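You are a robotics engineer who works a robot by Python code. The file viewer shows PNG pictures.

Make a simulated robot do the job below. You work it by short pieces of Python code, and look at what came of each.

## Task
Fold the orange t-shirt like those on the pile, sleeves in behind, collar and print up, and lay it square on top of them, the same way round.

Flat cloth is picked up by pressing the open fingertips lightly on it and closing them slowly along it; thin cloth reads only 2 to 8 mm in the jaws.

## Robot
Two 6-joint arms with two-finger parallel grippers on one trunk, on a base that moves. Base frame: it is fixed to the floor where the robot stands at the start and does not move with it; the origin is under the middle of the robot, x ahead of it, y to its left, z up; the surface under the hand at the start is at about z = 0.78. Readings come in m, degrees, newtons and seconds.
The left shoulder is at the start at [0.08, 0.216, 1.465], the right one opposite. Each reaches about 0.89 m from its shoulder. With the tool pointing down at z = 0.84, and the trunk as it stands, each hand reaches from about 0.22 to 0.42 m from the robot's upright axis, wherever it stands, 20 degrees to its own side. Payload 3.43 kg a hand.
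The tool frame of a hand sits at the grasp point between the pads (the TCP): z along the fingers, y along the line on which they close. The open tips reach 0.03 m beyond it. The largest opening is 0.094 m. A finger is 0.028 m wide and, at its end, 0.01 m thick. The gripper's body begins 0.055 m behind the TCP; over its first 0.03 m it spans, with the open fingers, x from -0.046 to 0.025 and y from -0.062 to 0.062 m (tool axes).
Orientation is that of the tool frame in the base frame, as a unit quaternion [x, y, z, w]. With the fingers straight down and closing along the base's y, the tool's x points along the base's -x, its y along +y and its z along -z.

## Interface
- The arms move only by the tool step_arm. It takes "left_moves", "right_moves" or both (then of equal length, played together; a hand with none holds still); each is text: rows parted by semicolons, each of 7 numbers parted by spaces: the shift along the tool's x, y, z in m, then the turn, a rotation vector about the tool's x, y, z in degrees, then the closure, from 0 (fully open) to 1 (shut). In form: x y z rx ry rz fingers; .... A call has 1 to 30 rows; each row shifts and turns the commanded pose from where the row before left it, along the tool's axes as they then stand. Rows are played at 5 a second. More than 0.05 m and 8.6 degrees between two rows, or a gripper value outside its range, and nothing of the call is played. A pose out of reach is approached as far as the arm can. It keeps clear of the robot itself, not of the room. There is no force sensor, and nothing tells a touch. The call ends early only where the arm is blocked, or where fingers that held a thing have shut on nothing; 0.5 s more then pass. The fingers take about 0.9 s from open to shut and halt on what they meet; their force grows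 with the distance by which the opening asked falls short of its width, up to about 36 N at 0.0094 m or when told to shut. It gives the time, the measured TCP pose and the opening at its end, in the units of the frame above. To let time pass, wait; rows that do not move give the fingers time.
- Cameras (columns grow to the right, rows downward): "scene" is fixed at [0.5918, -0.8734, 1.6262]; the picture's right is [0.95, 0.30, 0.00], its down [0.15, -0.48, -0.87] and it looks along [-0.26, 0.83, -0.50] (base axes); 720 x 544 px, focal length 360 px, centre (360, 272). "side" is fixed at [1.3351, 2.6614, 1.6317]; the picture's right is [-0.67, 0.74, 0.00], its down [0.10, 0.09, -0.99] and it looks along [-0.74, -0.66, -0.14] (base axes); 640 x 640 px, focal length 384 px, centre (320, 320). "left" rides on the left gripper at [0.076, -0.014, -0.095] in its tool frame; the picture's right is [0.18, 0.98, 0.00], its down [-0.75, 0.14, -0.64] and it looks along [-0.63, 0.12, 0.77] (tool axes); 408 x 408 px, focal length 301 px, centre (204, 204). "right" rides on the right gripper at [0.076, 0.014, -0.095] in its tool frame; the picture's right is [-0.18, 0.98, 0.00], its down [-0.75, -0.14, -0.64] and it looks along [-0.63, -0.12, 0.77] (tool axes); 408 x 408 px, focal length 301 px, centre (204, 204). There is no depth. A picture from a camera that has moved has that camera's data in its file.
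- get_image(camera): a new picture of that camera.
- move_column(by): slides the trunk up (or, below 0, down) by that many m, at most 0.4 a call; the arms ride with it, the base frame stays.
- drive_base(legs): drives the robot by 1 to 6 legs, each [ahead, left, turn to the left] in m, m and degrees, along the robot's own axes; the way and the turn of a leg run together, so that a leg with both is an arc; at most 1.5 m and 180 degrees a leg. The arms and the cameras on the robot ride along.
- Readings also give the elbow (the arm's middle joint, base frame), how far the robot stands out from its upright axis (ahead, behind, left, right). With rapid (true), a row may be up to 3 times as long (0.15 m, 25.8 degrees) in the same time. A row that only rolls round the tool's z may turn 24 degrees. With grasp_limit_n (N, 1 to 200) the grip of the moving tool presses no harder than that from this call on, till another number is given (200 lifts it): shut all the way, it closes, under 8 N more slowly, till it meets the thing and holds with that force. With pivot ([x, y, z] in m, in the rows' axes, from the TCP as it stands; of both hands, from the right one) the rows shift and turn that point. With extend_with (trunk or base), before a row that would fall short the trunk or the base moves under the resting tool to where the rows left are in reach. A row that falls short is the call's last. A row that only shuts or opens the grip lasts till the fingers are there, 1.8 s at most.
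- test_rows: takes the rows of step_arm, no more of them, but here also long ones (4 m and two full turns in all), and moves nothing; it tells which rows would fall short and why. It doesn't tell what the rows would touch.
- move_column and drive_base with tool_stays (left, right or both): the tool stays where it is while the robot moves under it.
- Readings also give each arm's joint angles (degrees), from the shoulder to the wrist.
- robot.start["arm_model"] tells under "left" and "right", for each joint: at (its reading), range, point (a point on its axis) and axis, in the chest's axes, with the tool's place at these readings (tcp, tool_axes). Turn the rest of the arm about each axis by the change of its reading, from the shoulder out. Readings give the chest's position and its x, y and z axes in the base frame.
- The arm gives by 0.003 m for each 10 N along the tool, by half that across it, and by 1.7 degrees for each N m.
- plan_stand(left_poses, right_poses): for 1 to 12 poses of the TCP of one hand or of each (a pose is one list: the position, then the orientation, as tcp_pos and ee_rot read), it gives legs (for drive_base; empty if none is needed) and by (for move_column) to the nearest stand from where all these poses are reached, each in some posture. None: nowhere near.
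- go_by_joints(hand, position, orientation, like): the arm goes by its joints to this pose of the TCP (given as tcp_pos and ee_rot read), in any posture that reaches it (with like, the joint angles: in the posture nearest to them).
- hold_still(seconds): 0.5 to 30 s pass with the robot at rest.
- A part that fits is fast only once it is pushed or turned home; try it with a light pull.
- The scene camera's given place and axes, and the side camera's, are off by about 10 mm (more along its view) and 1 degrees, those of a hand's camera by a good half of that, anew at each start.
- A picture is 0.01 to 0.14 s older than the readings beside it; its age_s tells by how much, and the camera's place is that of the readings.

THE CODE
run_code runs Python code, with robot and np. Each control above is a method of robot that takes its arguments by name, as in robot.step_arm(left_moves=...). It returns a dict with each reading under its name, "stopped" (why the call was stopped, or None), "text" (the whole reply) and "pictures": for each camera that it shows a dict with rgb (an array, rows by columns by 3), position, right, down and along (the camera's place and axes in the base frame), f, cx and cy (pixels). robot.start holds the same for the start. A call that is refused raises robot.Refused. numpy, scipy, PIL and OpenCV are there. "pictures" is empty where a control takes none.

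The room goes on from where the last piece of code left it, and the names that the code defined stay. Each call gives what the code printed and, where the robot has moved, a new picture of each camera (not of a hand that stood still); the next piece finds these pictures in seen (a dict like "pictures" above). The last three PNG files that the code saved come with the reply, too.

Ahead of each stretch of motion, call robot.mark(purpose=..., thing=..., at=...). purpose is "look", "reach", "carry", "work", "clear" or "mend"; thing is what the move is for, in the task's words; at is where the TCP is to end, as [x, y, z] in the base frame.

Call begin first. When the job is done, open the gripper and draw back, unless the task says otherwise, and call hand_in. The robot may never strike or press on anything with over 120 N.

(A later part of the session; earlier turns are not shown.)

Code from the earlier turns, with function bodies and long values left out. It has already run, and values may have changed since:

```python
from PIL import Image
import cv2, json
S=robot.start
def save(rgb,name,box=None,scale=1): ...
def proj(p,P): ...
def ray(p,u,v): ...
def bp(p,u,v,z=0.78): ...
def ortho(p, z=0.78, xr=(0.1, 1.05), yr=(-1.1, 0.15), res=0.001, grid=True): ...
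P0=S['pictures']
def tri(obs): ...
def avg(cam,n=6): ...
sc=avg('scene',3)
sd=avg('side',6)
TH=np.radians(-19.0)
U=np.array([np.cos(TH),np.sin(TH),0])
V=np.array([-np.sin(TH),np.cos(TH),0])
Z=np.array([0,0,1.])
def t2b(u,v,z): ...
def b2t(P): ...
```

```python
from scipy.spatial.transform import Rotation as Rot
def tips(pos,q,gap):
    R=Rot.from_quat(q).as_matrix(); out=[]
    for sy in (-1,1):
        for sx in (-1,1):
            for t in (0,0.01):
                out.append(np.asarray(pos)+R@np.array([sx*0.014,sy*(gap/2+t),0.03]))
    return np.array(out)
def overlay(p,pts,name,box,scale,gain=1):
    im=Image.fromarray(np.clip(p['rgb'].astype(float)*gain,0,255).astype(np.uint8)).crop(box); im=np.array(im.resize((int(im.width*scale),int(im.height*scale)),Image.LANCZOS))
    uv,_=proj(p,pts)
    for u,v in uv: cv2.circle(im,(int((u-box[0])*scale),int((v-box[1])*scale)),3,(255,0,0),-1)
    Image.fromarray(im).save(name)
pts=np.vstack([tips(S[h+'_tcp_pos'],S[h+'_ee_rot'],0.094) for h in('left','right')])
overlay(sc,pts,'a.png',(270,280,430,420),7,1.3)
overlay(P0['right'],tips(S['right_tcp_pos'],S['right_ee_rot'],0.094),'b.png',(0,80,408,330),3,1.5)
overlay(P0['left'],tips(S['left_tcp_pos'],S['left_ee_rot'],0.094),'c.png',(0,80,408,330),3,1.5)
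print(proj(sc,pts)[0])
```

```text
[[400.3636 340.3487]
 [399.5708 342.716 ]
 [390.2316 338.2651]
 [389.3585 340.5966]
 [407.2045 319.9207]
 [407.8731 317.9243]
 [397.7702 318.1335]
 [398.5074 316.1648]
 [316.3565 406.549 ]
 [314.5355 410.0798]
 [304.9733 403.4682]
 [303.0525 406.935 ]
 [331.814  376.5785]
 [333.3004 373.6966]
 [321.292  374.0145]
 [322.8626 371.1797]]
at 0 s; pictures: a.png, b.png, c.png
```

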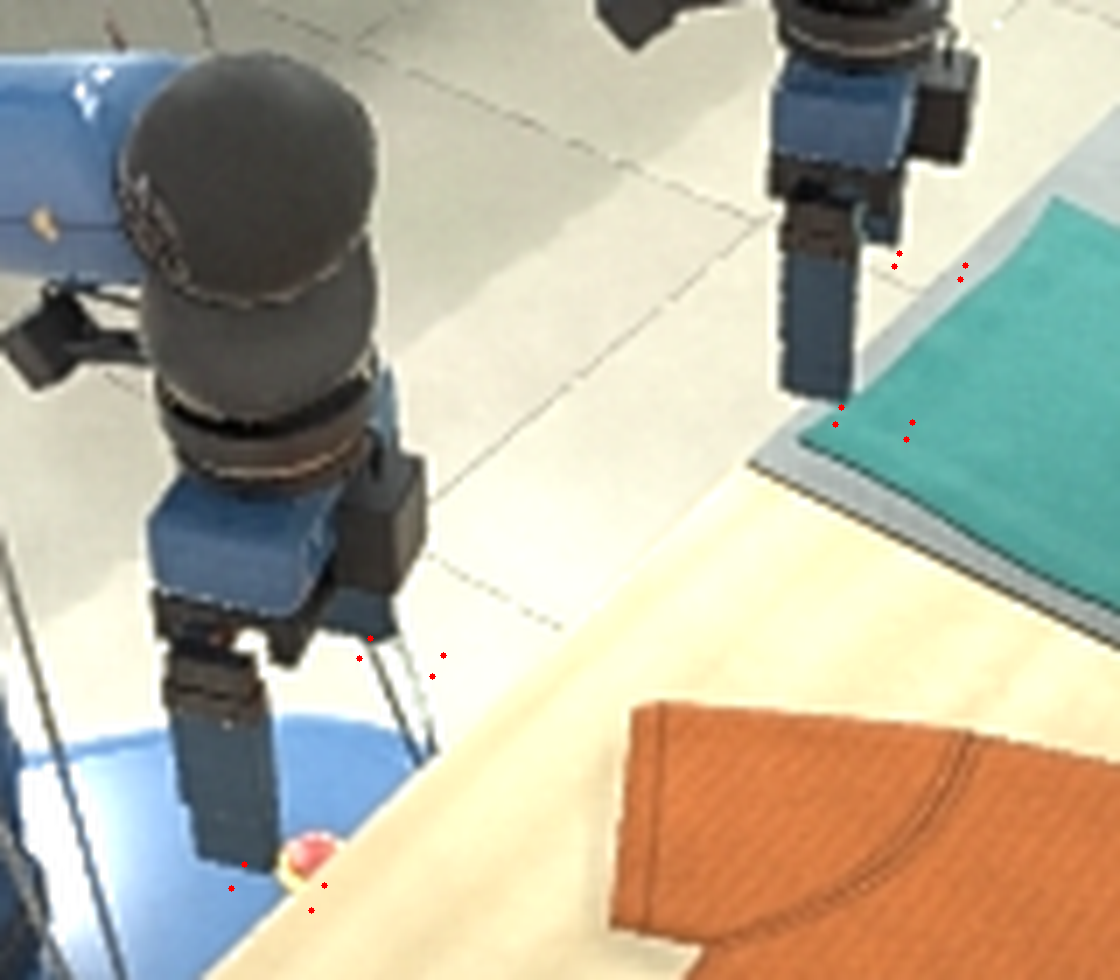

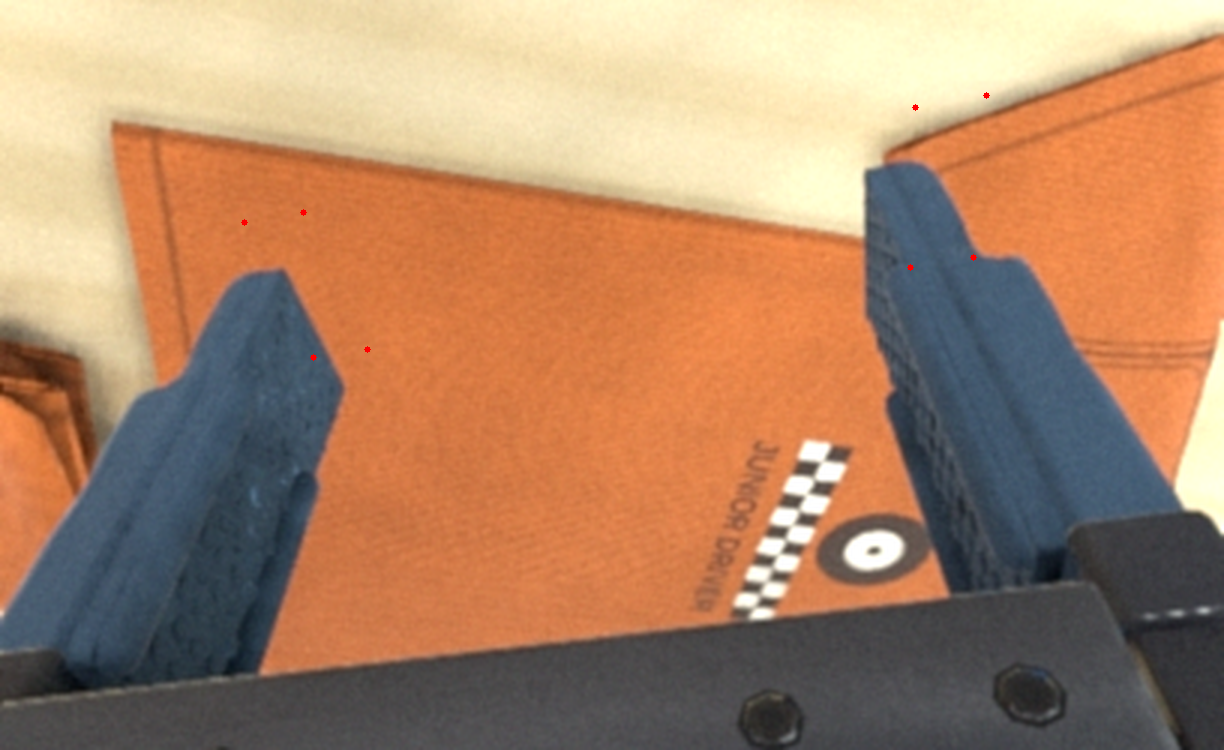

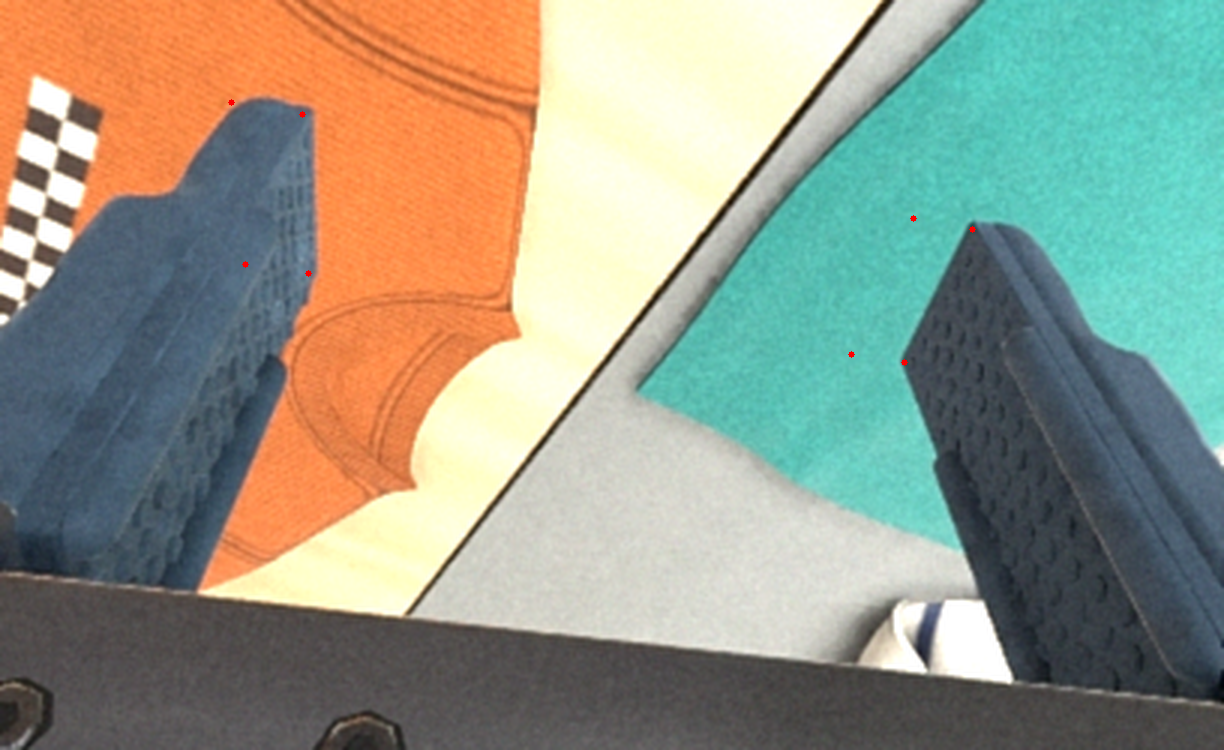

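```python
rc=avg('right',4); lc=avg('left',4)
def zoom(p,name,box,scale,gain=1,step=10):
    im=Image.fromarray(np.clip(p['rgb'].astype(float)*gain,0,255).astype(np.uint8)).crop(box); im=np.array(im.resize((int(im.width*scale),int(im.height*scale)),Image.BICUBIC))
    for u in range((box[0]//step+1)*step,box[2],step):
        c=int((u-box[0])*scale); cv2.line(im,(c,0),(c,8),(0,0,255),1); cv2.putText(im,str(u),(c-10,20),0,0.35,(0,0,255),1)
    for v in range((box[1]//step+1)*step,box[3],step):
        r=int((v-box[1])*scale); cv2.line(im,(0,r),(8,r),(0,0,255),1); cv2.putText(im,str(v),(10,r+4),0,0.35,(0,0,255),1)
    Image.fromarray(im).save(name)
zoom(sc,'a.png',(350,330,570,530),6,1.2)
zoom(lc,'b.png',(0,0,400,300),3,1.3,20)
zoom(rc,'c.png',(220,80,408,300),5,1.3)
```

```text
at 0 s; pictures: a.png, b.png, c.png
```

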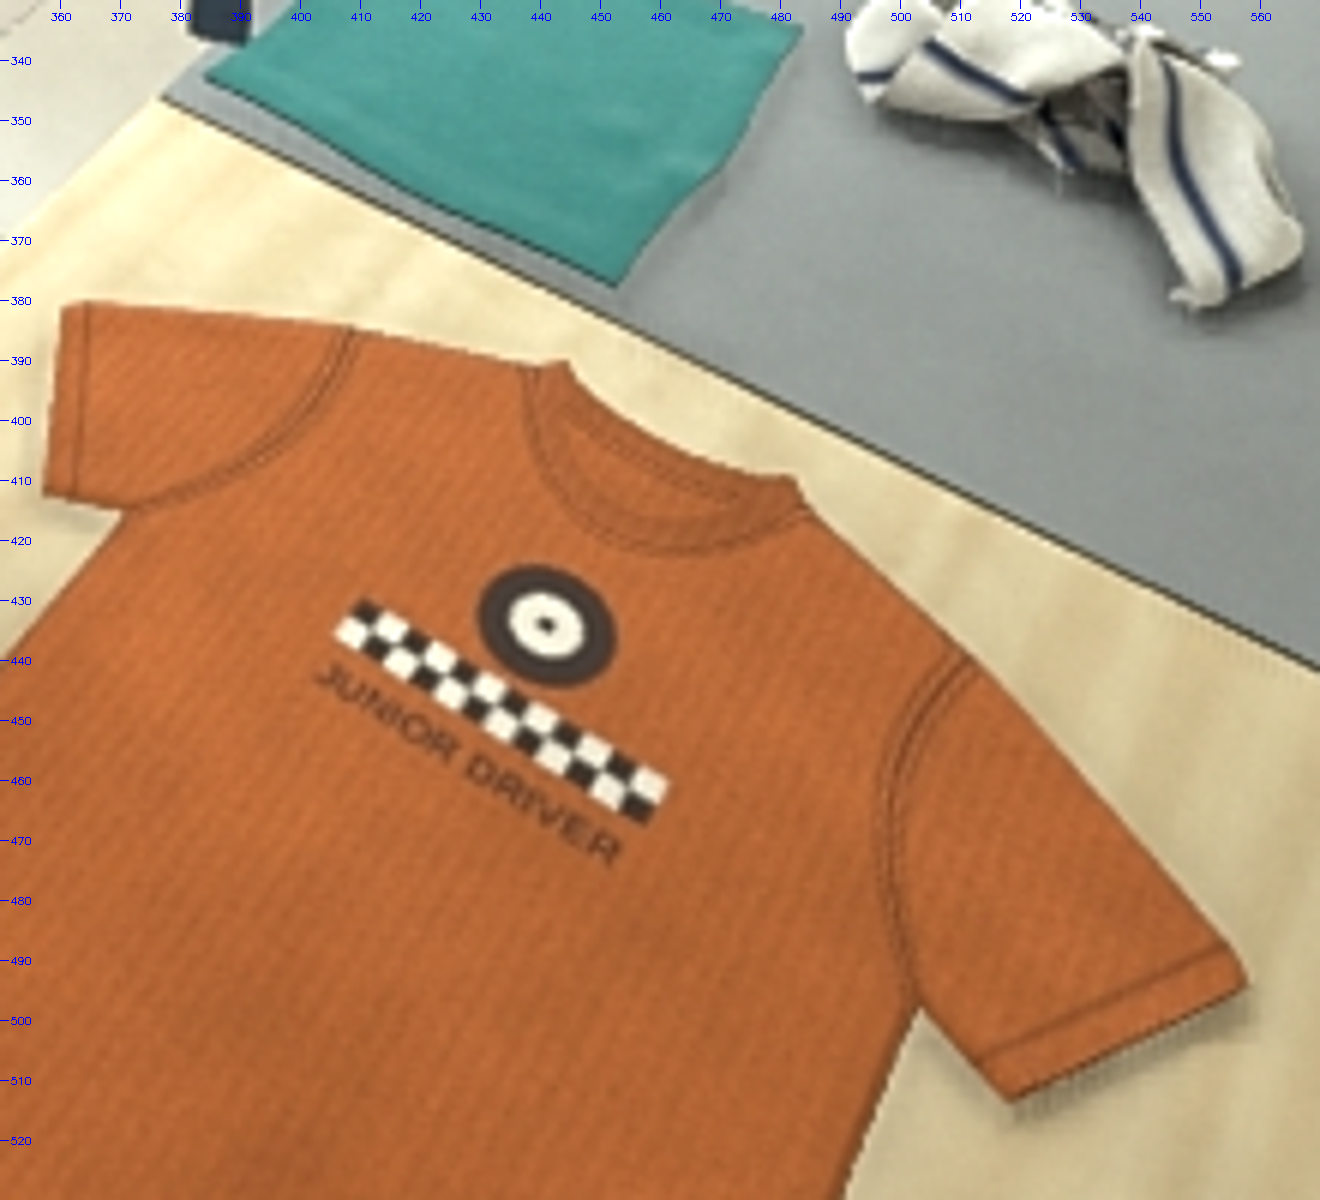

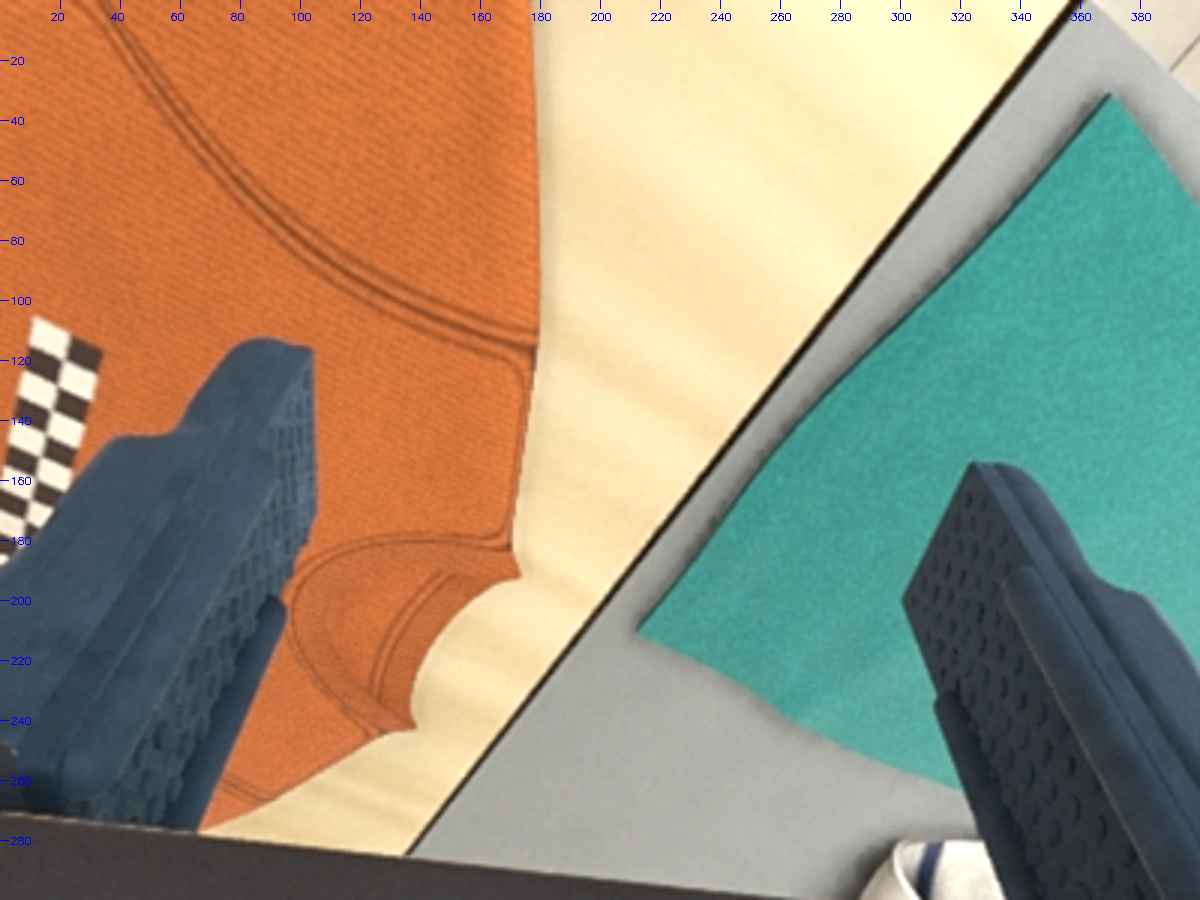

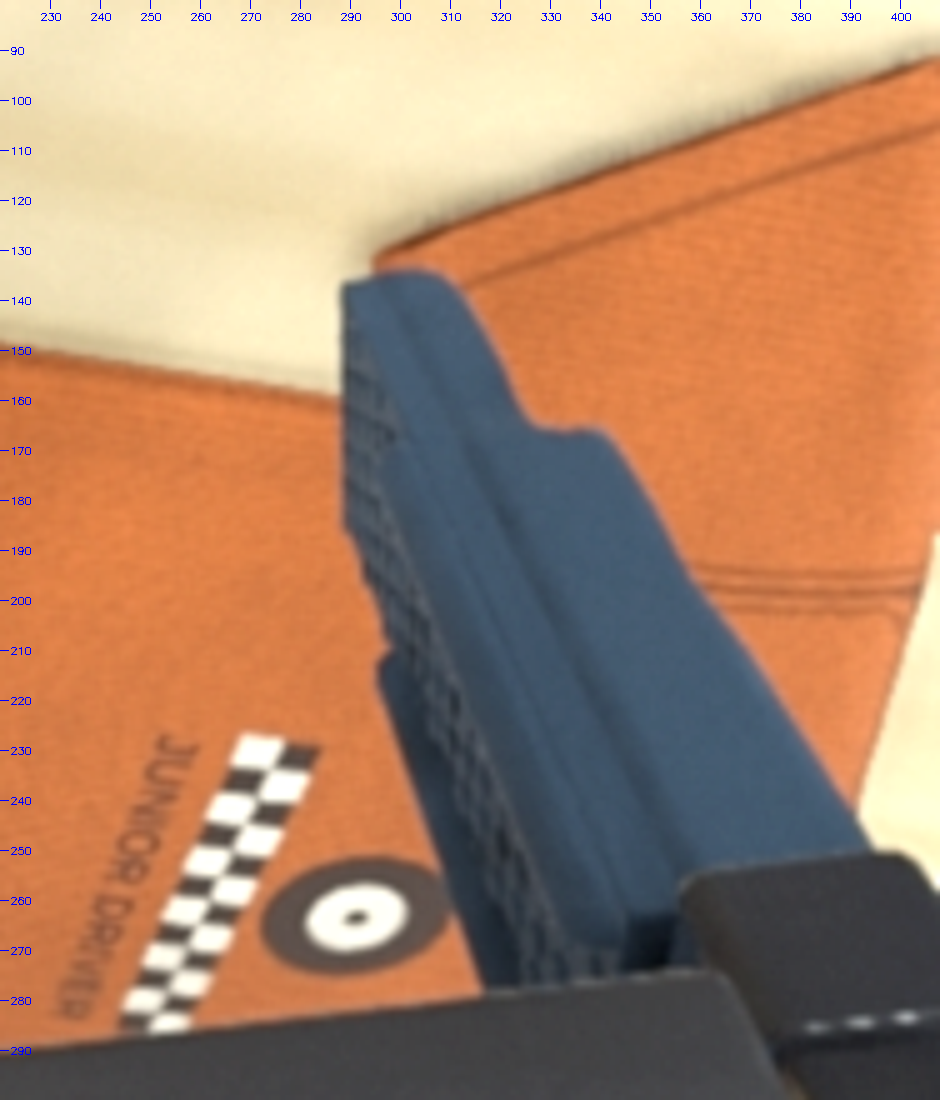

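```python
from scipy.optimize import least_squares
def camR(p): 
    R=np.stack([p['right'],p['down'],p['along']],1); u,_,vt=np.linalg.svd(R); return u@vt
CAL={k:np.zeros(6) for k in('scene','side','left','right')}
def fix(p,cam,c=None):
    c=CAL[cam] if c is None else c
    R=camR(p); q=dict(p); q['position']=np.asarray(p['position'])+R@c[:3]; R2=R@Rot.from_rotvec(c[3:]).as_matrix()
    q['right'],q['down'],q['along']=R2.T; return q
def tp(h,x,y,z=0.03,St=S): return np.asarray(St[h+'_tcp_pos'])+Rot.from_quat(St[h+'_ee_rot']).as_matrix()@np.array([x,y,z])
KNOWN=[ # pic, cam, point, px, sigma
 (rc,'right',tp('right',.014,-.047),(94.3,169.5),1.2),(rc,'right',tp('right',-.014,-.047),(114.7,209),1.2),
 (rc,'right',tp('right',.014,.047),(288.3,136.6),1.2),(rc,'right',tp('right',-.014,.047),(288.8,185),1.2),
 (lc,'left',tp('left',.014,-.047),(104.3,116),1.2),(lc,'left',tp('left',-.014,-.047),(105.7,170.7),1.2),
 (lc,'left',tp('left',.014,.047),(324.7,154),1.2),(lc,'left',tp('left',-.014,.047),(301,200.5),1.2),
 (sc,'scene',tp('right',.014,-.054,.029),(298.3,402.4),1.),(sc,'scene',tp('right',-.014,-.054,.029),(309.6,404.7),1.),
 (sc,'scene',tp('left',.014,-.054,.029),(381.6,335.5),1.),(sc,'scene',tp('left',-.014,-.054,.029),(391.7,337.2),1.),
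 (sc,'scene',tp('right',-.014,.047),(326.3,371.6),1.),(sc,'scene',tp('left',-.014,.047),(398.2,315),1.),
]
def zs(x,y): return (350+x/6,330+y/6)
def zl(x,y): return (x/3,y/3)
def zr(x,y): return (220+x/5,80+y/5)
FEAT={ # on the shirt's plane
 'wheel':[(sc,'scene',zs(546,624)),(rc,'right',zr(357,917))],
 'chkW':[(sc,'scene',zs(333,632)),(rc,'right',zr(241,733)),(lc,'left',zl(35,315))],
 'chkB':[(sc,'scene',zs(364,597)),(rc,'right',zr(321,746)),(lc,'left',zl(103,351))],
 'colN':[(sc,'scene',zs(567,360)),(lc,'left',zl(521,577))],
 'colF':[(sc,'scene',zs(793,477)),(lc,'left',zl(417,728))],
 'shN':[(sc,'scene',zs(357,328)),(lc,'left',zl(537,346)),(rc,'right',zr(919,591))],
 'shF':[(sc,'scene',zs(974,657)),(lc,'left',zl(262,803))],
 'slN2':[(sc,'scene',zs(43,494)),(rc,'right',zr(374,254))],
 'hemN':[(sc,'scene',(295,504.7)),(rc,'right',(37.5,120.7))],
 'teal1':[(sc,'scene',zs(203,78)),(lc,'left',zl(1110,93))],
 'teal2':[(sc,'scene',zs(618,289)),(lc,'left',zl(637,631))],
}
def BA(cams=('scene','left','right'),free={}):
    names=list(FEAT); fn=list(free)
    x0=np.concatenate([np.concatenate([CAL[c] for c in cams]),[0.785]]+[bp(fix(FEAT[n][0][0],FEAT[n][0][1]),*FEAT[n][0][2],0.785)[:2] for n in names]+[tri([(fix(p,c),*uv) for p,c,uv in free[n]])[0] for n in fn])
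    def res(x):
        C={c:x[6*i:6*i+6] for i,c in enumerate(cams)}; k=6*len(cams); z=x[k]; r=[(z-0.783)/0.01]
        for c in cams:
            sp,sr=(0.008,np.radians(0.8)) if c in('scene','side') else (0.004,np.radians(0.5))
            r+=list(C[c][:3]/sp)+list(C[c][3:]/sr)
        for p,c,P,uv,s in KNOWN: r+=list((proj(fix(p,c,C[c]),P)[0]-uv)/s)
        for i,n in enumerate(names):
            P=np.array([x[k+1+2*i],x[k+2+2*i],z])
            for p,c,uv in FEAT[n]: r+=list((proj(fix(p,c,C[c]),P)[0]-uv)/(0.5 if c=='scene' else 0.8))
        k2=k+1+2*len(names)
        for i,n in enumerate(fn):
            for p,c,uv in free[n]: r+=list((proj(fix(p,c,C[c]),x[k2+3*i:k2+3*i+3])[0]-uv)/0.8)
        return np.array(r)
    s=least_squares(res,x0,loss='soft_l1',x_scale=0.01); k=6*len(cams)
    cov=np.linalg.inv(s.jac.T@s.jac)
    for i,c in enumerate(cams): CAL[c]=s.x[6*i:6*i+6]; print(c,CAL[c][:3],np.degrees(CAL[c][3:]))
    print('z',s.x[k],np.sqrt(cov[k,k]),'rms',np.sqrt(np.mean(s.fun**2)),'max',np.abs(s.fun).max())
    out={n:np.array([s.x[k+1+2*i],s.x[k+2+2*i],s.x[k]]) for i,n in enumerate(names)}
    k2=k+1+2*len(names)
    out.update({n:s.x[k2+3*i:k2+3*i+3] for i,n in enumerate(fn)})
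    for n in out: print(n,out[n],b2t(out[n]))
    return out,s
F,s=BA()
zt=s.x[18]
scf=fix(sc,'scene')
for n,px in dict(edgeL=(377,346),edgeR=(171,544),farL=(599,456),farR=(585,544),side1=(235,440),side2=(122,340),slF1=zs(1248,985),slF2=zs(1012,1103),pitF=zs(920,1007),pitN=zs(127,511),slN1=zs(62,308),sideF=(485,544),hemM=(334,544)).items(): print(n,bp(scf,*px,zt),b2t(bp(scf,*px,zt)))
```

```text
scene [-0.0037  0.0069 -0.0096] [-0.0991  1.5598  0.8396]
left [-0.0055 -0.0016  0.0112] [0.166  0.0881 0.1235]
right [ 0.0046 -0.0079 -0.0066] [-0.1562  0.3591  0.0663]
z 0.7829739607503277 0.0020852119781581977 rms 0.715385067425806 max 2.7965960701490893
wheel [ 0.6311 -0.244   0.783 ] [ 0.6761 -0.0253  0.783 ]
chkW [ 0.5426 -0.2756  0.783 ] [ 0.6028 -0.084   0.783 ]
chkB [ 0.5523 -0.254   0.783 ] [ 0.6049 -0.0604  0.783 ]
colN [ 0.6283 -0.0921  0.783 ] [0.6241 0.1175 0.783 ]
colF [ 0.7352 -0.1329  0.783 ] [0.7385 0.1137 0.783 ]
shN [ 0.5229 -0.0995  0.783 ] [0.5268 0.0762 0.783 ]
shF [ 0.8096 -0.212   0.783 ] [0.8345 0.0631 0.783 ]
slN2 [ 0.3998 -0.2405  0.783 ] [ 0.4563 -0.0973  0.783 ]
hemN [ 0.337  -0.5109  0.783 ] [ 0.485  -0.3733  0.783 ]
teal1 [0.4094 0.0632 0.783 ] [0.3665 0.193  0.783 ]
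teal2 [ 0.6499 -0.036   0.783 ] [0.6262 0.1775 0.783 ]
edgeL [0.389  0.0406 0.783 ] [0.3546 0.165  0.783 ]
edgeR [ 0.1271 -0.6492  0.783 ] [ 0.3315 -0.5725  0.783 ]
farL [ 1.0134 -0.1989  0.783 ] [1.0229 0.1419 0.783 ]
farR [ 0.9335 -0.4185  0.783 ] [ 1.0189 -0.0918  0.783 ]
side1 [ 0.1204 -0.409   0.783 ] [ 0.247  -0.3475  0.783 ]
side2 [-0.481  -0.1766  0.783 ] [-0.3973 -0.3236  0.783 ]
slF1 [ 0.8987 -0.3269  0.783 ] [ 0.9562 -0.0165  0.783 ]
slF2 [ 0.8094 -0.3952  0.783 ] [ 0.894  -0.1102  0.783 ]
pitF [ 0.7794 -0.3693  0.783 ] [ 0.8572 -0.0955  0.783 ]
pitN [ 0.4399 -0.2384  0.783 ] [ 0.4936 -0.0822  0.783 ]
slN1 [ 0.3775 -0.1287  0.783 ] [0.3988 0.0012 0.783 ]
sideF [ 0.7386 -0.4742  0.783 ] [ 0.8527 -0.208   0.783 ]
hemM [ 0.4444 -0.5584  0.783 ] [ 0.602  -0.3833  0.783 ]
at 0 s; pictures: none, as the robot has not moved
```

```python
TH=np.radians(-20.9)
U=np.array([np.cos(TH),np.sin(TH),0]); V=np.array([-np.sin(TH),np.cos(TH),0])
for n in F: print(n,b2t(F[n]))
PT={n:bp(scf,*px,zt) for n,px in dict(edgeL=(377,346),edgeR=(171,544),farL=(599,456),farR=(585,544),side1=(235,440),side2=(122,340),slF1=zs(1248,985),slF2=zs(1012,1103),pitF=zs(920,1007),pitN=zs(127,511),slN1=zs(62,308),sideF=(485,544),hemM=(334,544)).items()}
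for n in PT: print(n,b2t(PT[n]))
def zd(x,y): return (30+x/12,355+y/12)
obs=[(F['hemN'],zd(864,254)),(F['wheel'],zd(452,453)),(PT['slN1'],zd(1030,393)),(F['slN2'],zd(925,361)),(PT['pitN'],zd(843,385)),(PT['edgeL'],zd(1133,478)),(PT['pitF'],zd(88,471)),(PT['slF1'],(15.5,400.2)),(F['teal2'],(69,415.5)),(tp('left',0,.052),zd(928,115))]
def r_(c): return np.concatenate([(proj(fix(sd,'side',c),P)[0]-uv)/0.5 for P,uv in obs]+[c[:3]/0.01,c[3:]/0.015])
s_=least_squares(r_,np.zeros(6),loss='soft_l1',x_scale=0.01); CAL['side']=s_.x; print(s_.x,s_.fun.round(1))
sdf=fix(sd,'side')
for n,px,z in [('hemF',zd(185,325),.783),('pileFL',zd(255,297),.78),('pileNL',zd(655,260),.78),('pileFRtop',zd(285,180),.815),('pileNRtop',zd(670,148),.815),('pilewheel',zd(455,197),.815),('benchR',zd(1128,95),.78)]: print(n,b2t(bp(sdf,*px,z)))
print('pile corner by right cam',b2t(bp(fix(rc,'right'),27,199,0.785)))
for v in(0.6,0.3,0,-0.3,-0.6,-0.9):
    r=ray(sdf,133,426); t=(v-sdf['position']@V)/(r@V); print('handle if v=',v,b2t(sdf['position']+t*r))
def orthoT(p,z=0.783,ur=(0.3,1.05),vr=(-0.8,0.25),res=0.001,grid=True,gain=1):
    us=np.arange(ur[1],ur[0],-res); vs=np.arange(vr[1],vr[0],-res)
    A,B=np.meshgrid(us,vs,indexing='ij')
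    uv,d=proj(p,A[...,None]*U+B[...,None]*V+z*Z); uv[d<0.01]=-100
    im=cv2.remap(np.clip(p['rgb'].astype(float)*gain,0,255).astype(np.uint8),(uv[...,0]-0.5).astype(np.float32),(uv[...,1]-0.5).astype(np.float32),cv2.INTER_CUBIC)
    if grid:
        ov=im.copy()
        for x in np.arange(np.ceil(ur[0]*20)/20,ur[1],0.05):
            r=int(round((ur[1]-x)/res)); cv2.line(ov,(0,r),(im.shape[1],r),(0,255,255),1)
            for q in(im,ov): cv2.putText(q,'%.2f'%x,(2,r-2),0,0.4,(0,0,255),1)
        for y in np.arange(np.ceil(vr[0]*20)/20,vr[1],0.05):
            c=int(round((vr[1]-y)/res)); cv2.line(ov,(c,0),(c,im.shape[0]),(0,255,255),1)
            for q in(im,ov): cv2.putText(q,'%.2f'%y,(c+2,12),0,0.35,(0,0,255),1)
        im=cv2.addWeighted(ov,0.25,im,0.75,0)
    return im
Image.fromarray(orthoT(scf)).save('a.png'); Image.fromarray(orthoT(sdf,gain=1.8)).save('b.png')
```

```text
wheel [ 0.6766 -0.0028  0.783 ]
chkW [ 0.6052 -0.0639  0.783 ]
chkB [ 0.6066 -0.0403  0.783 ]
colN [0.6199 0.1381 0.783 ]
colF [0.7343 0.1381 0.783 ]
shN [0.524  0.0936 0.783 ]
shF [0.832  0.0908 0.783 ]
slN2 [ 0.4593 -0.0821  0.783 ]
hemN [ 0.4971 -0.3571  0.783 ]
teal1 [0.3599 0.205  0.783 ]
teal2 [0.62   0.1982 0.783 ]
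edgeL [0.3489 0.1767 0.783 ]
edgeR [ 0.3503 -0.5612  0.783 ]
farL [1.0177 0.1757 0.783 ]
farR [ 1.0214 -0.0579  0.783 ]
side1 [ 0.2584 -0.3391  0.783 ]
side2 [-0.3864 -0.3366  0.783 ]
slF1 [0.9562 0.0152 0.783 ]
slF2 [ 0.8971 -0.0805  0.783 ]
pitF [ 0.8599 -0.067   0.783 ]
pitN [ 0.496  -0.0658  0.783 ]
slN1 [0.3985 0.0144 0.783 ]
sideF [ 0.8592 -0.1796  0.783 ]
hemM [ 0.6144 -0.3631  0.783 ]
[-0.0044 -0.0016  0.0076  0.0004 -0.0064 -0.0077] [  0.3   0.1   1.9   0.7  -0.2   0.9  -1.6   0.8  -0.   -0.5  -1.5  -1.5
  -0.7  -0.1   0.4   0.1  12.5 -28.4  -0.3   0.3  -0.4  -0.2   0.8   0.
  -0.4  -0.5]
hemF [ 0.8581 -0.3627  0.783 ]
pileFL [ 0.8318 -0.4254  0.78  ]
pileNL [ 0.6176 -0.4128  0.78  ]
pileFRtop [ 0.8355 -0.5875  0.815 ]
pileNRtop [ 0.6191 -0.5734  0.815 ]
pilewheel [ 0.7318 -0.493   0.815 ]
benchR [ 0.3474 -0.7537  0.78  ]
pile corner by right cam [ 0.6102 -0.3869  0.785 ]
handle if v= 0.6 [0.3047 0.6    0.7169]
handle if v= 0.3 [0.3055 0.3    0.6002]
handle if v= 0 [ 0.3063 -0.      0.4836]
handle if v= -0.3 [ 0.3072 -0.3     0.3669]
handle if v= -0.6 [ 0.308  -0.6     0.2502]
handle if v= -0.9 [ 0.3088 -0.9     0.1335]
at 0 s; pictures: a.png, b.png
```

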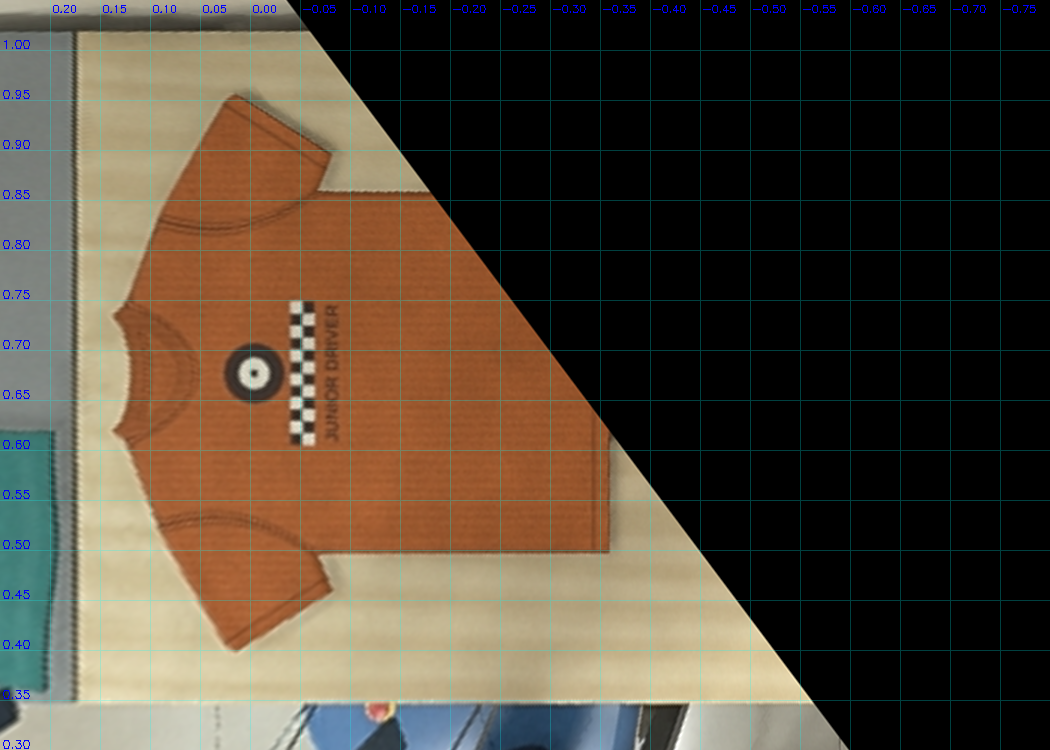

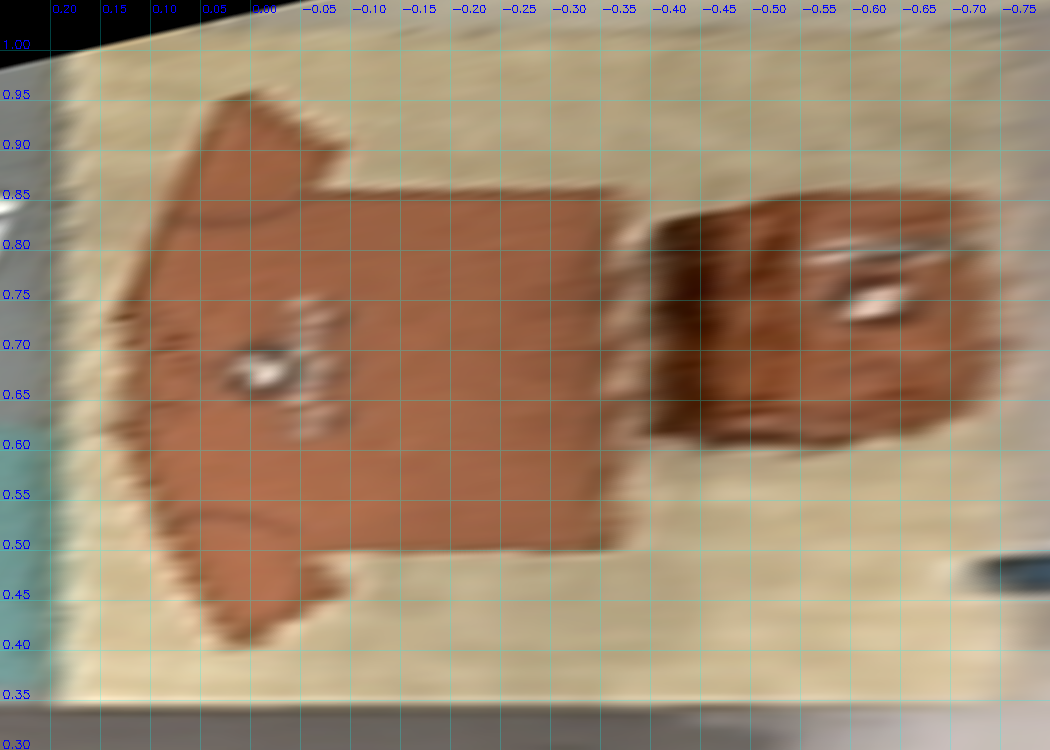

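```python
from scipy.spatial.transform import Slerp
from scipy.interpolate import PchipInterpolator
ST={k:v for k,v in S.items()}
def upd(r):
    for k,v in r.items():
        if k not in('pictures',): ST[k]=v
    return r
def ori(cam_az,tilt=0,wr_az=180):
    """tool orientation. cam_az: table-frame azimuth of tool +x (camera side) when upright; then leaned by tilt with the wrist toward wr_az"""
    a=TH+np.radians(cam_az); x=np.array([np.cos(a),np.sin(a),0]); z=-Z; R=np.stack([x,np.cross(z,x),z],1)
    w=TH+np.radians(wr_az); d=np.array([np.cos(w),np.sin(w),0])
    return Rot.from_rotvec(np.cross(Z,d)*np.radians(tilt))*Rot.from_matrix(R)
def tcp_of(tip_t,R): return t2b(*tip_t)-R.apply([0,0,0.03])
def cur(h): return np.array(ST[h+'_tcp_pos'],float),Rot.from_quat(ST[h+'_ee_rot'])
def tip_now(h): p,R=cur(h); return b2t(p+R.apply([0,0,0.03]))
L1,L2,L3=0.3643,0.3198,0.205
def ik(h,p,R,base,zs_):
    """base=(u,v,delta deg left of +u); returns dist, forearm elevation, wrist pitch, elbow, wrist (table frame), roll"""
    a=np.radians(base[2]); f=np.array([np.cos(a),np.sin(a),0]); l=np.array([-np.sin(a),np.cos(a),0])
    sh=np.array([base[0],base[1],zs_])+0.08*f+(0.2156 if h=='left' else -0.2156)*l
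    zt_=b2t(R.apply([0,0,1])); w=b2t(p)-L3*zt_; d=w-sh; D=np.linalg.norm(d)
    e=np.array([d[0],d[1],0]); r=np.linalg.norm(e); e/=r; el=np.arctan2(d[2],r)
    c=np.clip((L1**2+D**2-L2**2)/(2*L1*D),-1,1); a1=el-np.arccos(c)
    E=sh+L1*(np.cos(a1)*e+np.sin(a1)*Z); fa=(w-E)/np.linalg.norm(w-E)
    return dict(D=round(D,3),fore=round(np.degrees(np.arcsin(fa[2]))),wp=round(np.degrees(np.arccos(fa@zt_))),E=E.round(3),W=w.round(3))
B0=(0.075,-0.01,0)
for zs_ in(1.2,):
  for n,h,t,R in [('pinchL','left',(0.778,0.095,0.78),ori(90)),('pinchR','right',(0.778,-0.342,0.78),ori(90)),
    ('hangL','left',(0.87,0.12,1.19),ori(90,50)),('hangR','right',(0.87,-0.32,1.19),ori(90,50)),
    ('layL','left',(0.47,0.12,0.79),ori(90,35)),('layR','right',(0.47,-0.32,0.79),ori(90,35)),
    ('sleeve','left',(0.83,0.03,0.78),ori(120,15,210)),('hemc','right',(0.73,-0.32,0.78),ori(90)),
    ('hemL','left',(0.48,-0.32,0.78),ori(180)),('hemR','right',(0.64,-0.32,0.78),ori(180)),
    ('colL','left',(0.48,0.13,0.78),ori(180,20)),('colR','right',(0.64,0.13,0.78),ori(180))]:
    print(n,ik(h,tcp_of(t,R),R,B0,zs_))
B1=(0.06,-0.02,-20)
for n,h,t,R in [('farL','left',(0.86,-0.41,1.07),ori(90,75,165)),('farR','right',(0.86,-0.57,1.07),ori(90,75,170)),('endL','left',(0.63,-0.41,0.83),ori(90,55,170)),('endR','right',(0.63,-0.57,0.83),ori(90,55,180))]:
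    print(n,ik(h,tcp_of(t,R),R,B1,1.2))
def path(h,keys,start=None,g0=None):
    """keys: list of (nrows, tip in table frame, Rot, closure). smooth path of the fingertip point; returns list of (tcp,R,g)"""
    p,R=start if start is not None else cur(h)
    T=[0];P=[b2t(p+R.apply([0,0,0.03]))];Rs=[R];G=[GRIP[h] if g0 is None else g0]
    for n,t,r,g in keys: T.append(T[-1]+n);P.append(np.array(t,float));Rs.append(r);G.append(g)
    f=PchipInterpolator(T,np.array(P)); sl=Slerp(T,Rot.concatenate(Rs))
    return [(tcp_of(f(i),sl(i)),sl(i),float(np.interp(i,T,G))) for i in range(1,T[-1]+1)]
def rows(h,pl,start=None):
    p,R=start if start is not None else cur(h); out=[]; md=mr=0
    for q,Q,g in pl:
        d=R.inv().apply(q-p); r=np.degrees((R.inv()*Q).as_rotvec()); md=max(md,np.linalg.norm(d)); mr=max(mr,np.linalg.norm(r))
        out.append('%.5f %.5f %.5f %.3f %.3f %.3f %.3f'%(*d,*r,g)); p,R=q,Q
    print(h,len(out),'rows, max step %.4f m %.1f deg'%(md,mr))
    return '; '.join(out)
GRIP={'left':0.,'right':0.}
def state():
    for h in('left','right'):
        p,R=cur(h); print(h,'tip',tip_now(h),'z',b2t(R.apply([0,0,1])).round(2),'x',b2t(R.apply([1,0,0])).round(2),'gap',ST[h+'_finger_gap'],ST[h+'_joint angles'],'elbow',b2t(ST[h+'_elbow']).round(3))
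    x,y,a=ST['robot x, y, heading']; print('base',b2t([x,y,0])[:2],a-np.degrees(TH),'chest',ST['chest position'],'out',ST['stands out'],'stopped',ST['stopped'],'t',ST['clock'])
def go(L=None,Rr=None,test=False,**kw):
    a={}
    if L is not None: a['left_moves']=rows('left',L)
    if Rr is not None: a['right_moves']=rows('right',Rr)
    if test: r=robot.test_rows(**a); print(r['text'][:1500]); return r
    r=upd(robot.step_arm(**a,**kw))
    if L is not None: GRIP['left']=L[-1][2]
    if Rr is not None: GRIP['right']=Rr[-1][2]
    state(); return r
```

```text
pinchL {'D': np.float64(0.659), 'fore': 0, 'wp': 90, 'E': array([0.463, 0.151, 1.014]), 'W': array([0.778, 0.095, 1.015])}
pinchR {'D': np.float64(0.66), 'fore': 0, 'wp': 90, 'E': array([ 0.464, -0.283,  1.015]), 'W': array([ 0.778, -0.342,  1.015])}
hangL {'D': np.float64(0.56), 'fore': 52, 'wp': 93, 'E': array([0.497, 0.151, 1.088]), 'W': array([0.69 , 0.12 , 1.341])}
hangR {'D': np.float64(0.561), 'fore': 52, 'wp': 93, 'E': array([ 0.497, -0.286,  1.089]), 'W': array([ 0.69 , -0.32 ,  1.341])}
layL {'D': np.float64(0.295), 'fore': 25, 'wp': 83, 'E': array([0.074, 0.244, 0.847]), 'W': array([0.335, 0.12 , 0.983])}
layR {'D': np.float64(0.298), 'fore': 25, 'wp': 84, 'E': array([ 0.079, -0.186,  0.846]), 'W': array([ 0.335, -0.32 ,  0.983])}
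sleeve {'D': np.float64(0.683), 'fore': -14, 'wp': 67, 'E': array([0.482, 0.097, 1.082]), 'W': array([ 0.777, -0.   ,  1.007])}
hemc {'D': np.float64(0.611), 'fore': 11, 'wp': 101, 'E': array([ 0.42 , -0.269,  0.954]), 'W': array([ 0.73 , -0.32 ,  1.015])}
hemL {'D': np.float64(0.645), 'fore': 4, 'wp': 94, 'E': array([ 0.312, -0.049,  0.992]), 'W': array([ 0.48 , -0.32 ,  1.015])}
hemR {'D': np.float64(0.528), 'fore': 22, 'wp': 112, 'E': array([ 0.349, -0.263,  0.894]), 'W': array([ 0.64 , -0.32 ,  1.015])}
colL {'D': np.float64(0.324), 'fore': 31, 'wp': 102, 'E': array([0.138, 0.211, 0.836]), 'W': array([0.4  , 0.13 , 1.001])}
colR {'D': np.float64(0.629), 'fore': 8, 'wp': 98, 'E': array([ 0.384, -0.057,  0.972]), 'W': array([0.64 , 0.13 , 1.015])}
farL {'D': np.float64(0.669), 'fore': 7, 'wp': 41, 'E': array([ 0.435, -0.11 ,  1.093]), 'W': array([ 0.641, -0.351,  1.131])}
farR {'D': np.float64(0.644), 'fore': 15, 'wp': 34, 'E': array([ 0.359, -0.395,  1.048]), 'W': array([ 0.636, -0.531,  1.131])}
endL {'D': np.float64(0.626), 'fore': 3, 'wp': 65, 'E': array([ 0.313, -0.084,  0.946]), 'W': array([ 0.44 , -0.377,  0.965])}
endR {'D': np.float64(0.547), 'fore': 14, 'wp': 62, 'E': array([ 0.202, -0.369,  0.886]), 'W': array([ 0.437, -0.57 ,  0.965])}
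at 0 s; pictures: none, as the robot has not moved
```

```python
tgt=t2b(0.075,-0.01,0)
robot.mark(purpose='reach',thing='orange t-shirt',at=list(t2b(0.778,-0.342,0.81)))
r=upd(robot.drive_base(legs=[[0.070,-0.024,-20.6]]))
print(r['text']); state()
```

```text
clock: 1.7
left_tcp_pos: [0.4594, -0.2689, 1.0132]
left_ee_rot: [0.18, 0.984, -0.001, 0.0]
left_finger_gap: 0.0939
left_joint angles: [-38.4, 21.3, 0.0, 89.3, 0.0, -110.6, 38.4]
left_elbow: [0.3, -0.004, 1.1411]
right_tcp_pos: [0.2429, -0.4573, 0.9923]
right_ee_rot: [0.18, 0.984, -0.001, 0.001]
right_finger_gap: 0.0939
right_joint angles: [26.4, -12.3, 0.0, 126.0, 0.1, -113.7, -26.4]
right_elbow: [0.035, -0.235, 1.103]
trunk travel left (down, up): [-0.796, 0.044]
robot x, y, heading: [0.066, -0.0383, -20.6]
stands out: [0.51, 0.41, 0.36, 0.4]
chest position: [0.0633, -0.033, 1.4646]
chest axes: [[0.9358, -0.3526, 0.0008], [0.3526, 0.9358, -0.0015], [-0.0003, 0.0017, 1.0]]
left tip [ 0.5251 -0.0874  0.9832] z [ 0. -0. -1.] x [-1. -0. -0.] gap 0.0939 [-38.4, 21.3, 0.0, 89.3, 0.0, -110.6, 38.4] elbow [0.282 0.103 1.141]
right tip [ 0.3901 -0.3406  0.9623] z [ 0. -0. -1.] x [-1. -0. -0.] gap 0.0939 [26.4, -12.3, 0.0, 126.0, 0.1, -113.7, -26.4] elbow [ 0.117 -0.207  1.103]
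base [ 0.0753 -0.0122] 0.29999999999999716 chest [0.0633, -0.033, 1.4646] out [0.51, 0.41, 0.36, 0.4] stopped None t 1.7
at 2 s; pictures: scene, right, left, side
```

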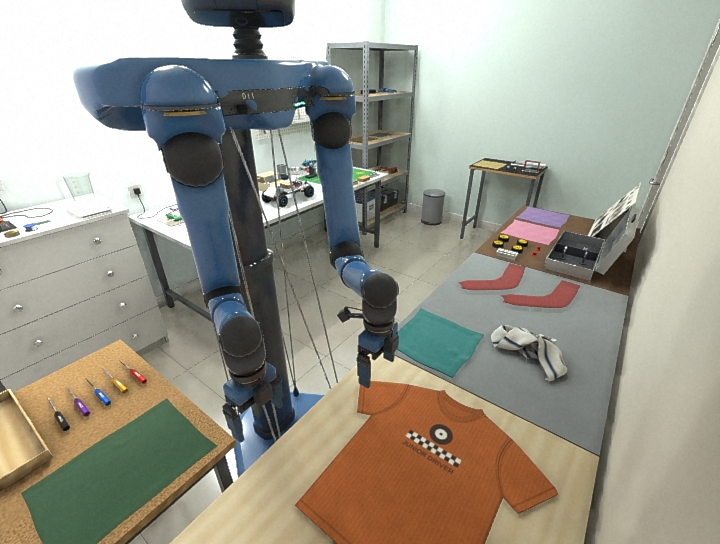

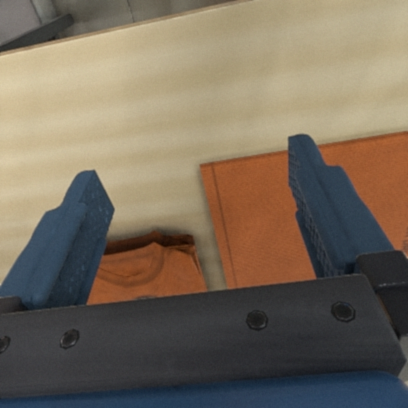

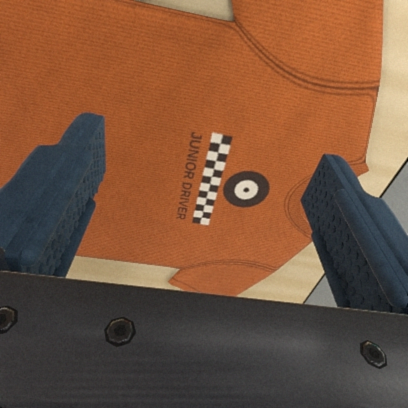

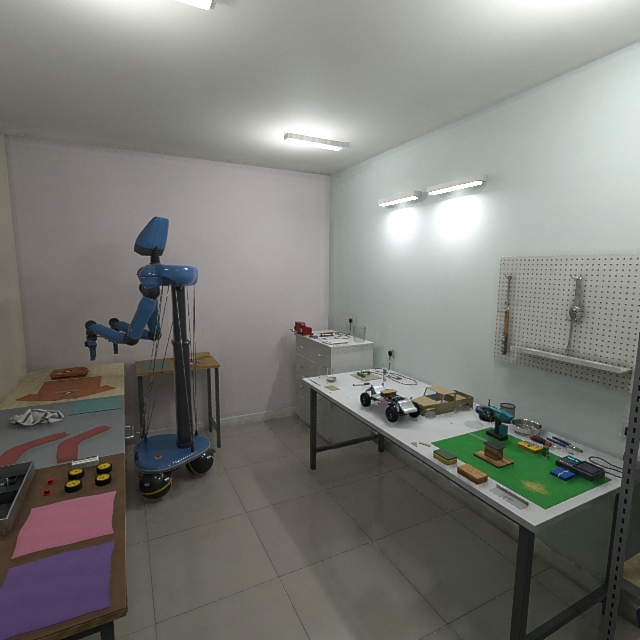

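```python
rc1=avg('right',3); lc1=avg('left',3); sc1=avg('scene',3); ST1=dict(ST)
L=path('left',[(13,(0.765,0.095,1.045),ori(90),0.0)])
R_=path('right',[(13,(0.765,-0.342,1.045),ori(90),0.0)])
r=go(L,R_,test=True)
```

```text
left 13 rows, max step 0.0237 m 6.9 deg
right 13 rows, max step 0.0295 m 6.9 deg
right hand would fall short: row 2, 3, 5, 7 (row 2: joint 5 at its end (1 is at the shoulder); short by 0.02 m and 5.0 degrees; another posture of the arm reaches the last pose; with extend_with the robot looks for a place from which the rows are in reach)
at 2 s; pictures: scene, side
```

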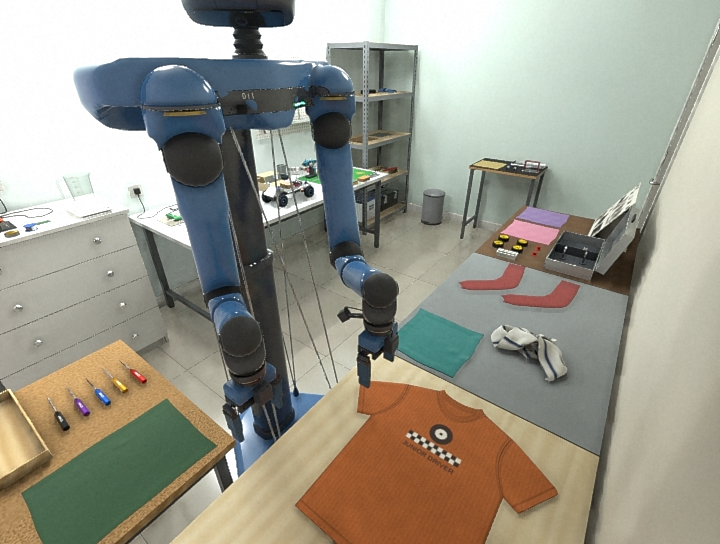

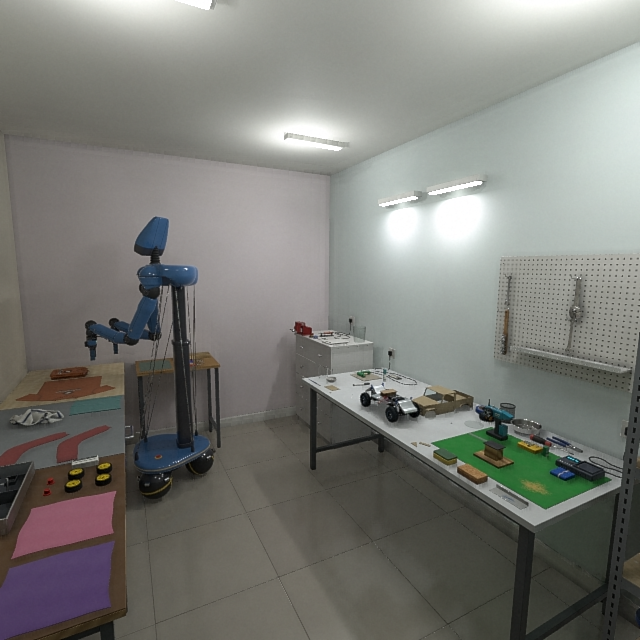

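```python
def chk(h,pl,base,zs_):
    o=[ik(h,p,R,base,zs_) for p,R,g in pl]
    print(h,'D',min(a['D'] for a in o),max(a['D'] for a in o),'wp max',max(a['wp'] for a in o),'elbow zmin',min(a['E'][2] for a in o))
BASE=(0.071,-0.008,0.3)
L=path('left',[(6,(0.66,0.0,1.01),ori(138,8),0.0),(8,(0.765,0.095,1.045),ori(90),0.0)])
R_=path('right',[(6,(0.58,-0.342,0.995),ori(138,12),0.0),(8,(0.765,-0.342,1.045),ori(90),0.0)])
chk('left',L,BASE,1.465);chk('right',R_,BASE,1.465)
r=go(L,R_,test=True)
if 'short' not in r['text']:
    robot.mark(purpose='reach',thing='orange t-shirt',at=list(t2b(0.778,-0.342,0.81)))
    r=go(L,R_)
```

```text
left D 0.543 0.652 wp max 103 elbow zmin 1.146
right D 0.392 0.651 wp max 107 elbow zmin 1.101
left 14 rows, max step 0.0300 m 7.1 deg
right 14 rows, max step 0.0342 m 7.3 deg
every row is in reach
left 14 rows, max step 0.0300 m 7.1 deg
right 14 rows, max step 0.0342 m 7.3 deg
left tip [0.7654 0.0934 1.0449] z [-0.  0. -1.] x [-0.  1.  0.] gap 0.0939 [-10.6, 51.2, 0.0, 47.9, -0.1, -99.3, -79.4] elbow [0.452 0.15  1.266]
right tip [ 0.7658 -0.3435  1.0436] z [-0.  0. -1.] x [-0.  1.  0.] gap 0.0939 [11.1, 51.1, 0.0, 47.9, 0.1, -99.2, 79.0] elbow [ 0.453 -0.283  1.266]
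base [ 0.0757 -0.0125] 0.1999999999999993 chest [0.0637, -0.0359, 1.4646] out [0.76, 0.41, 0.36, 0.38] stopped None t 5.2
at 5 s; pictures: scene, right, left, side
```

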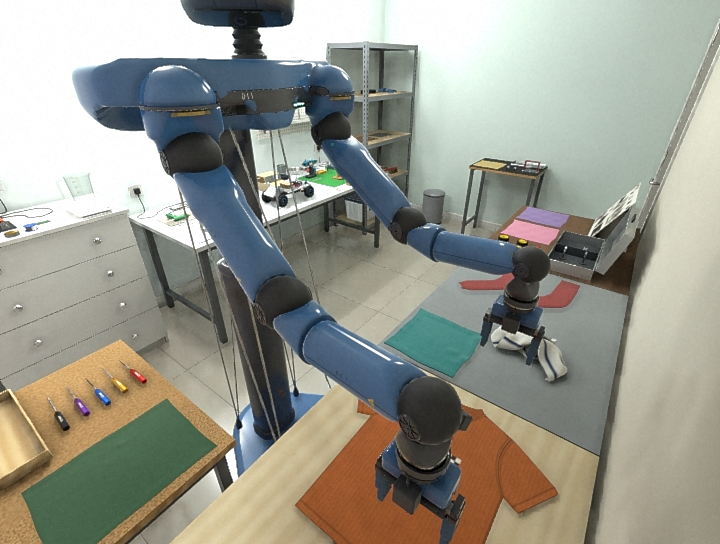

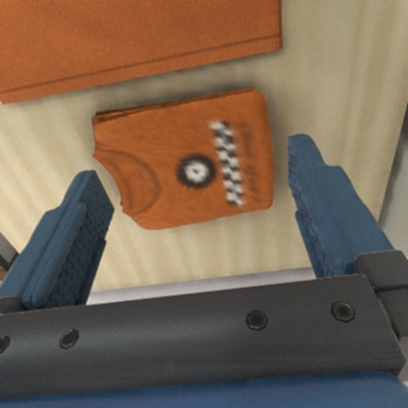

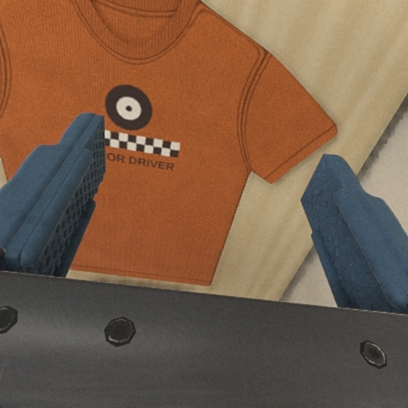

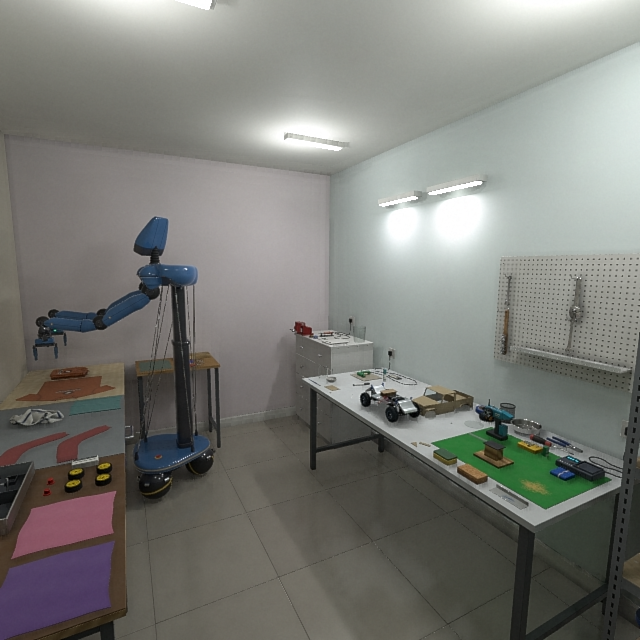

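```python
rc2=avg('right',4); lc2=avg('left',4); sc2=avg('scene',3); ST2=dict(ST)
zoom(rc2,'a.png',(0,20,300,250),4.5,1.3,20)
zoom(lc2,'b.png',(40,0,360,300),4,1.3,20)
zoom(rc1,'c.png',(60,140,260,310),6,1.4)
```

```text
at 5 s; pictures: a.png, b.png, c.png
```

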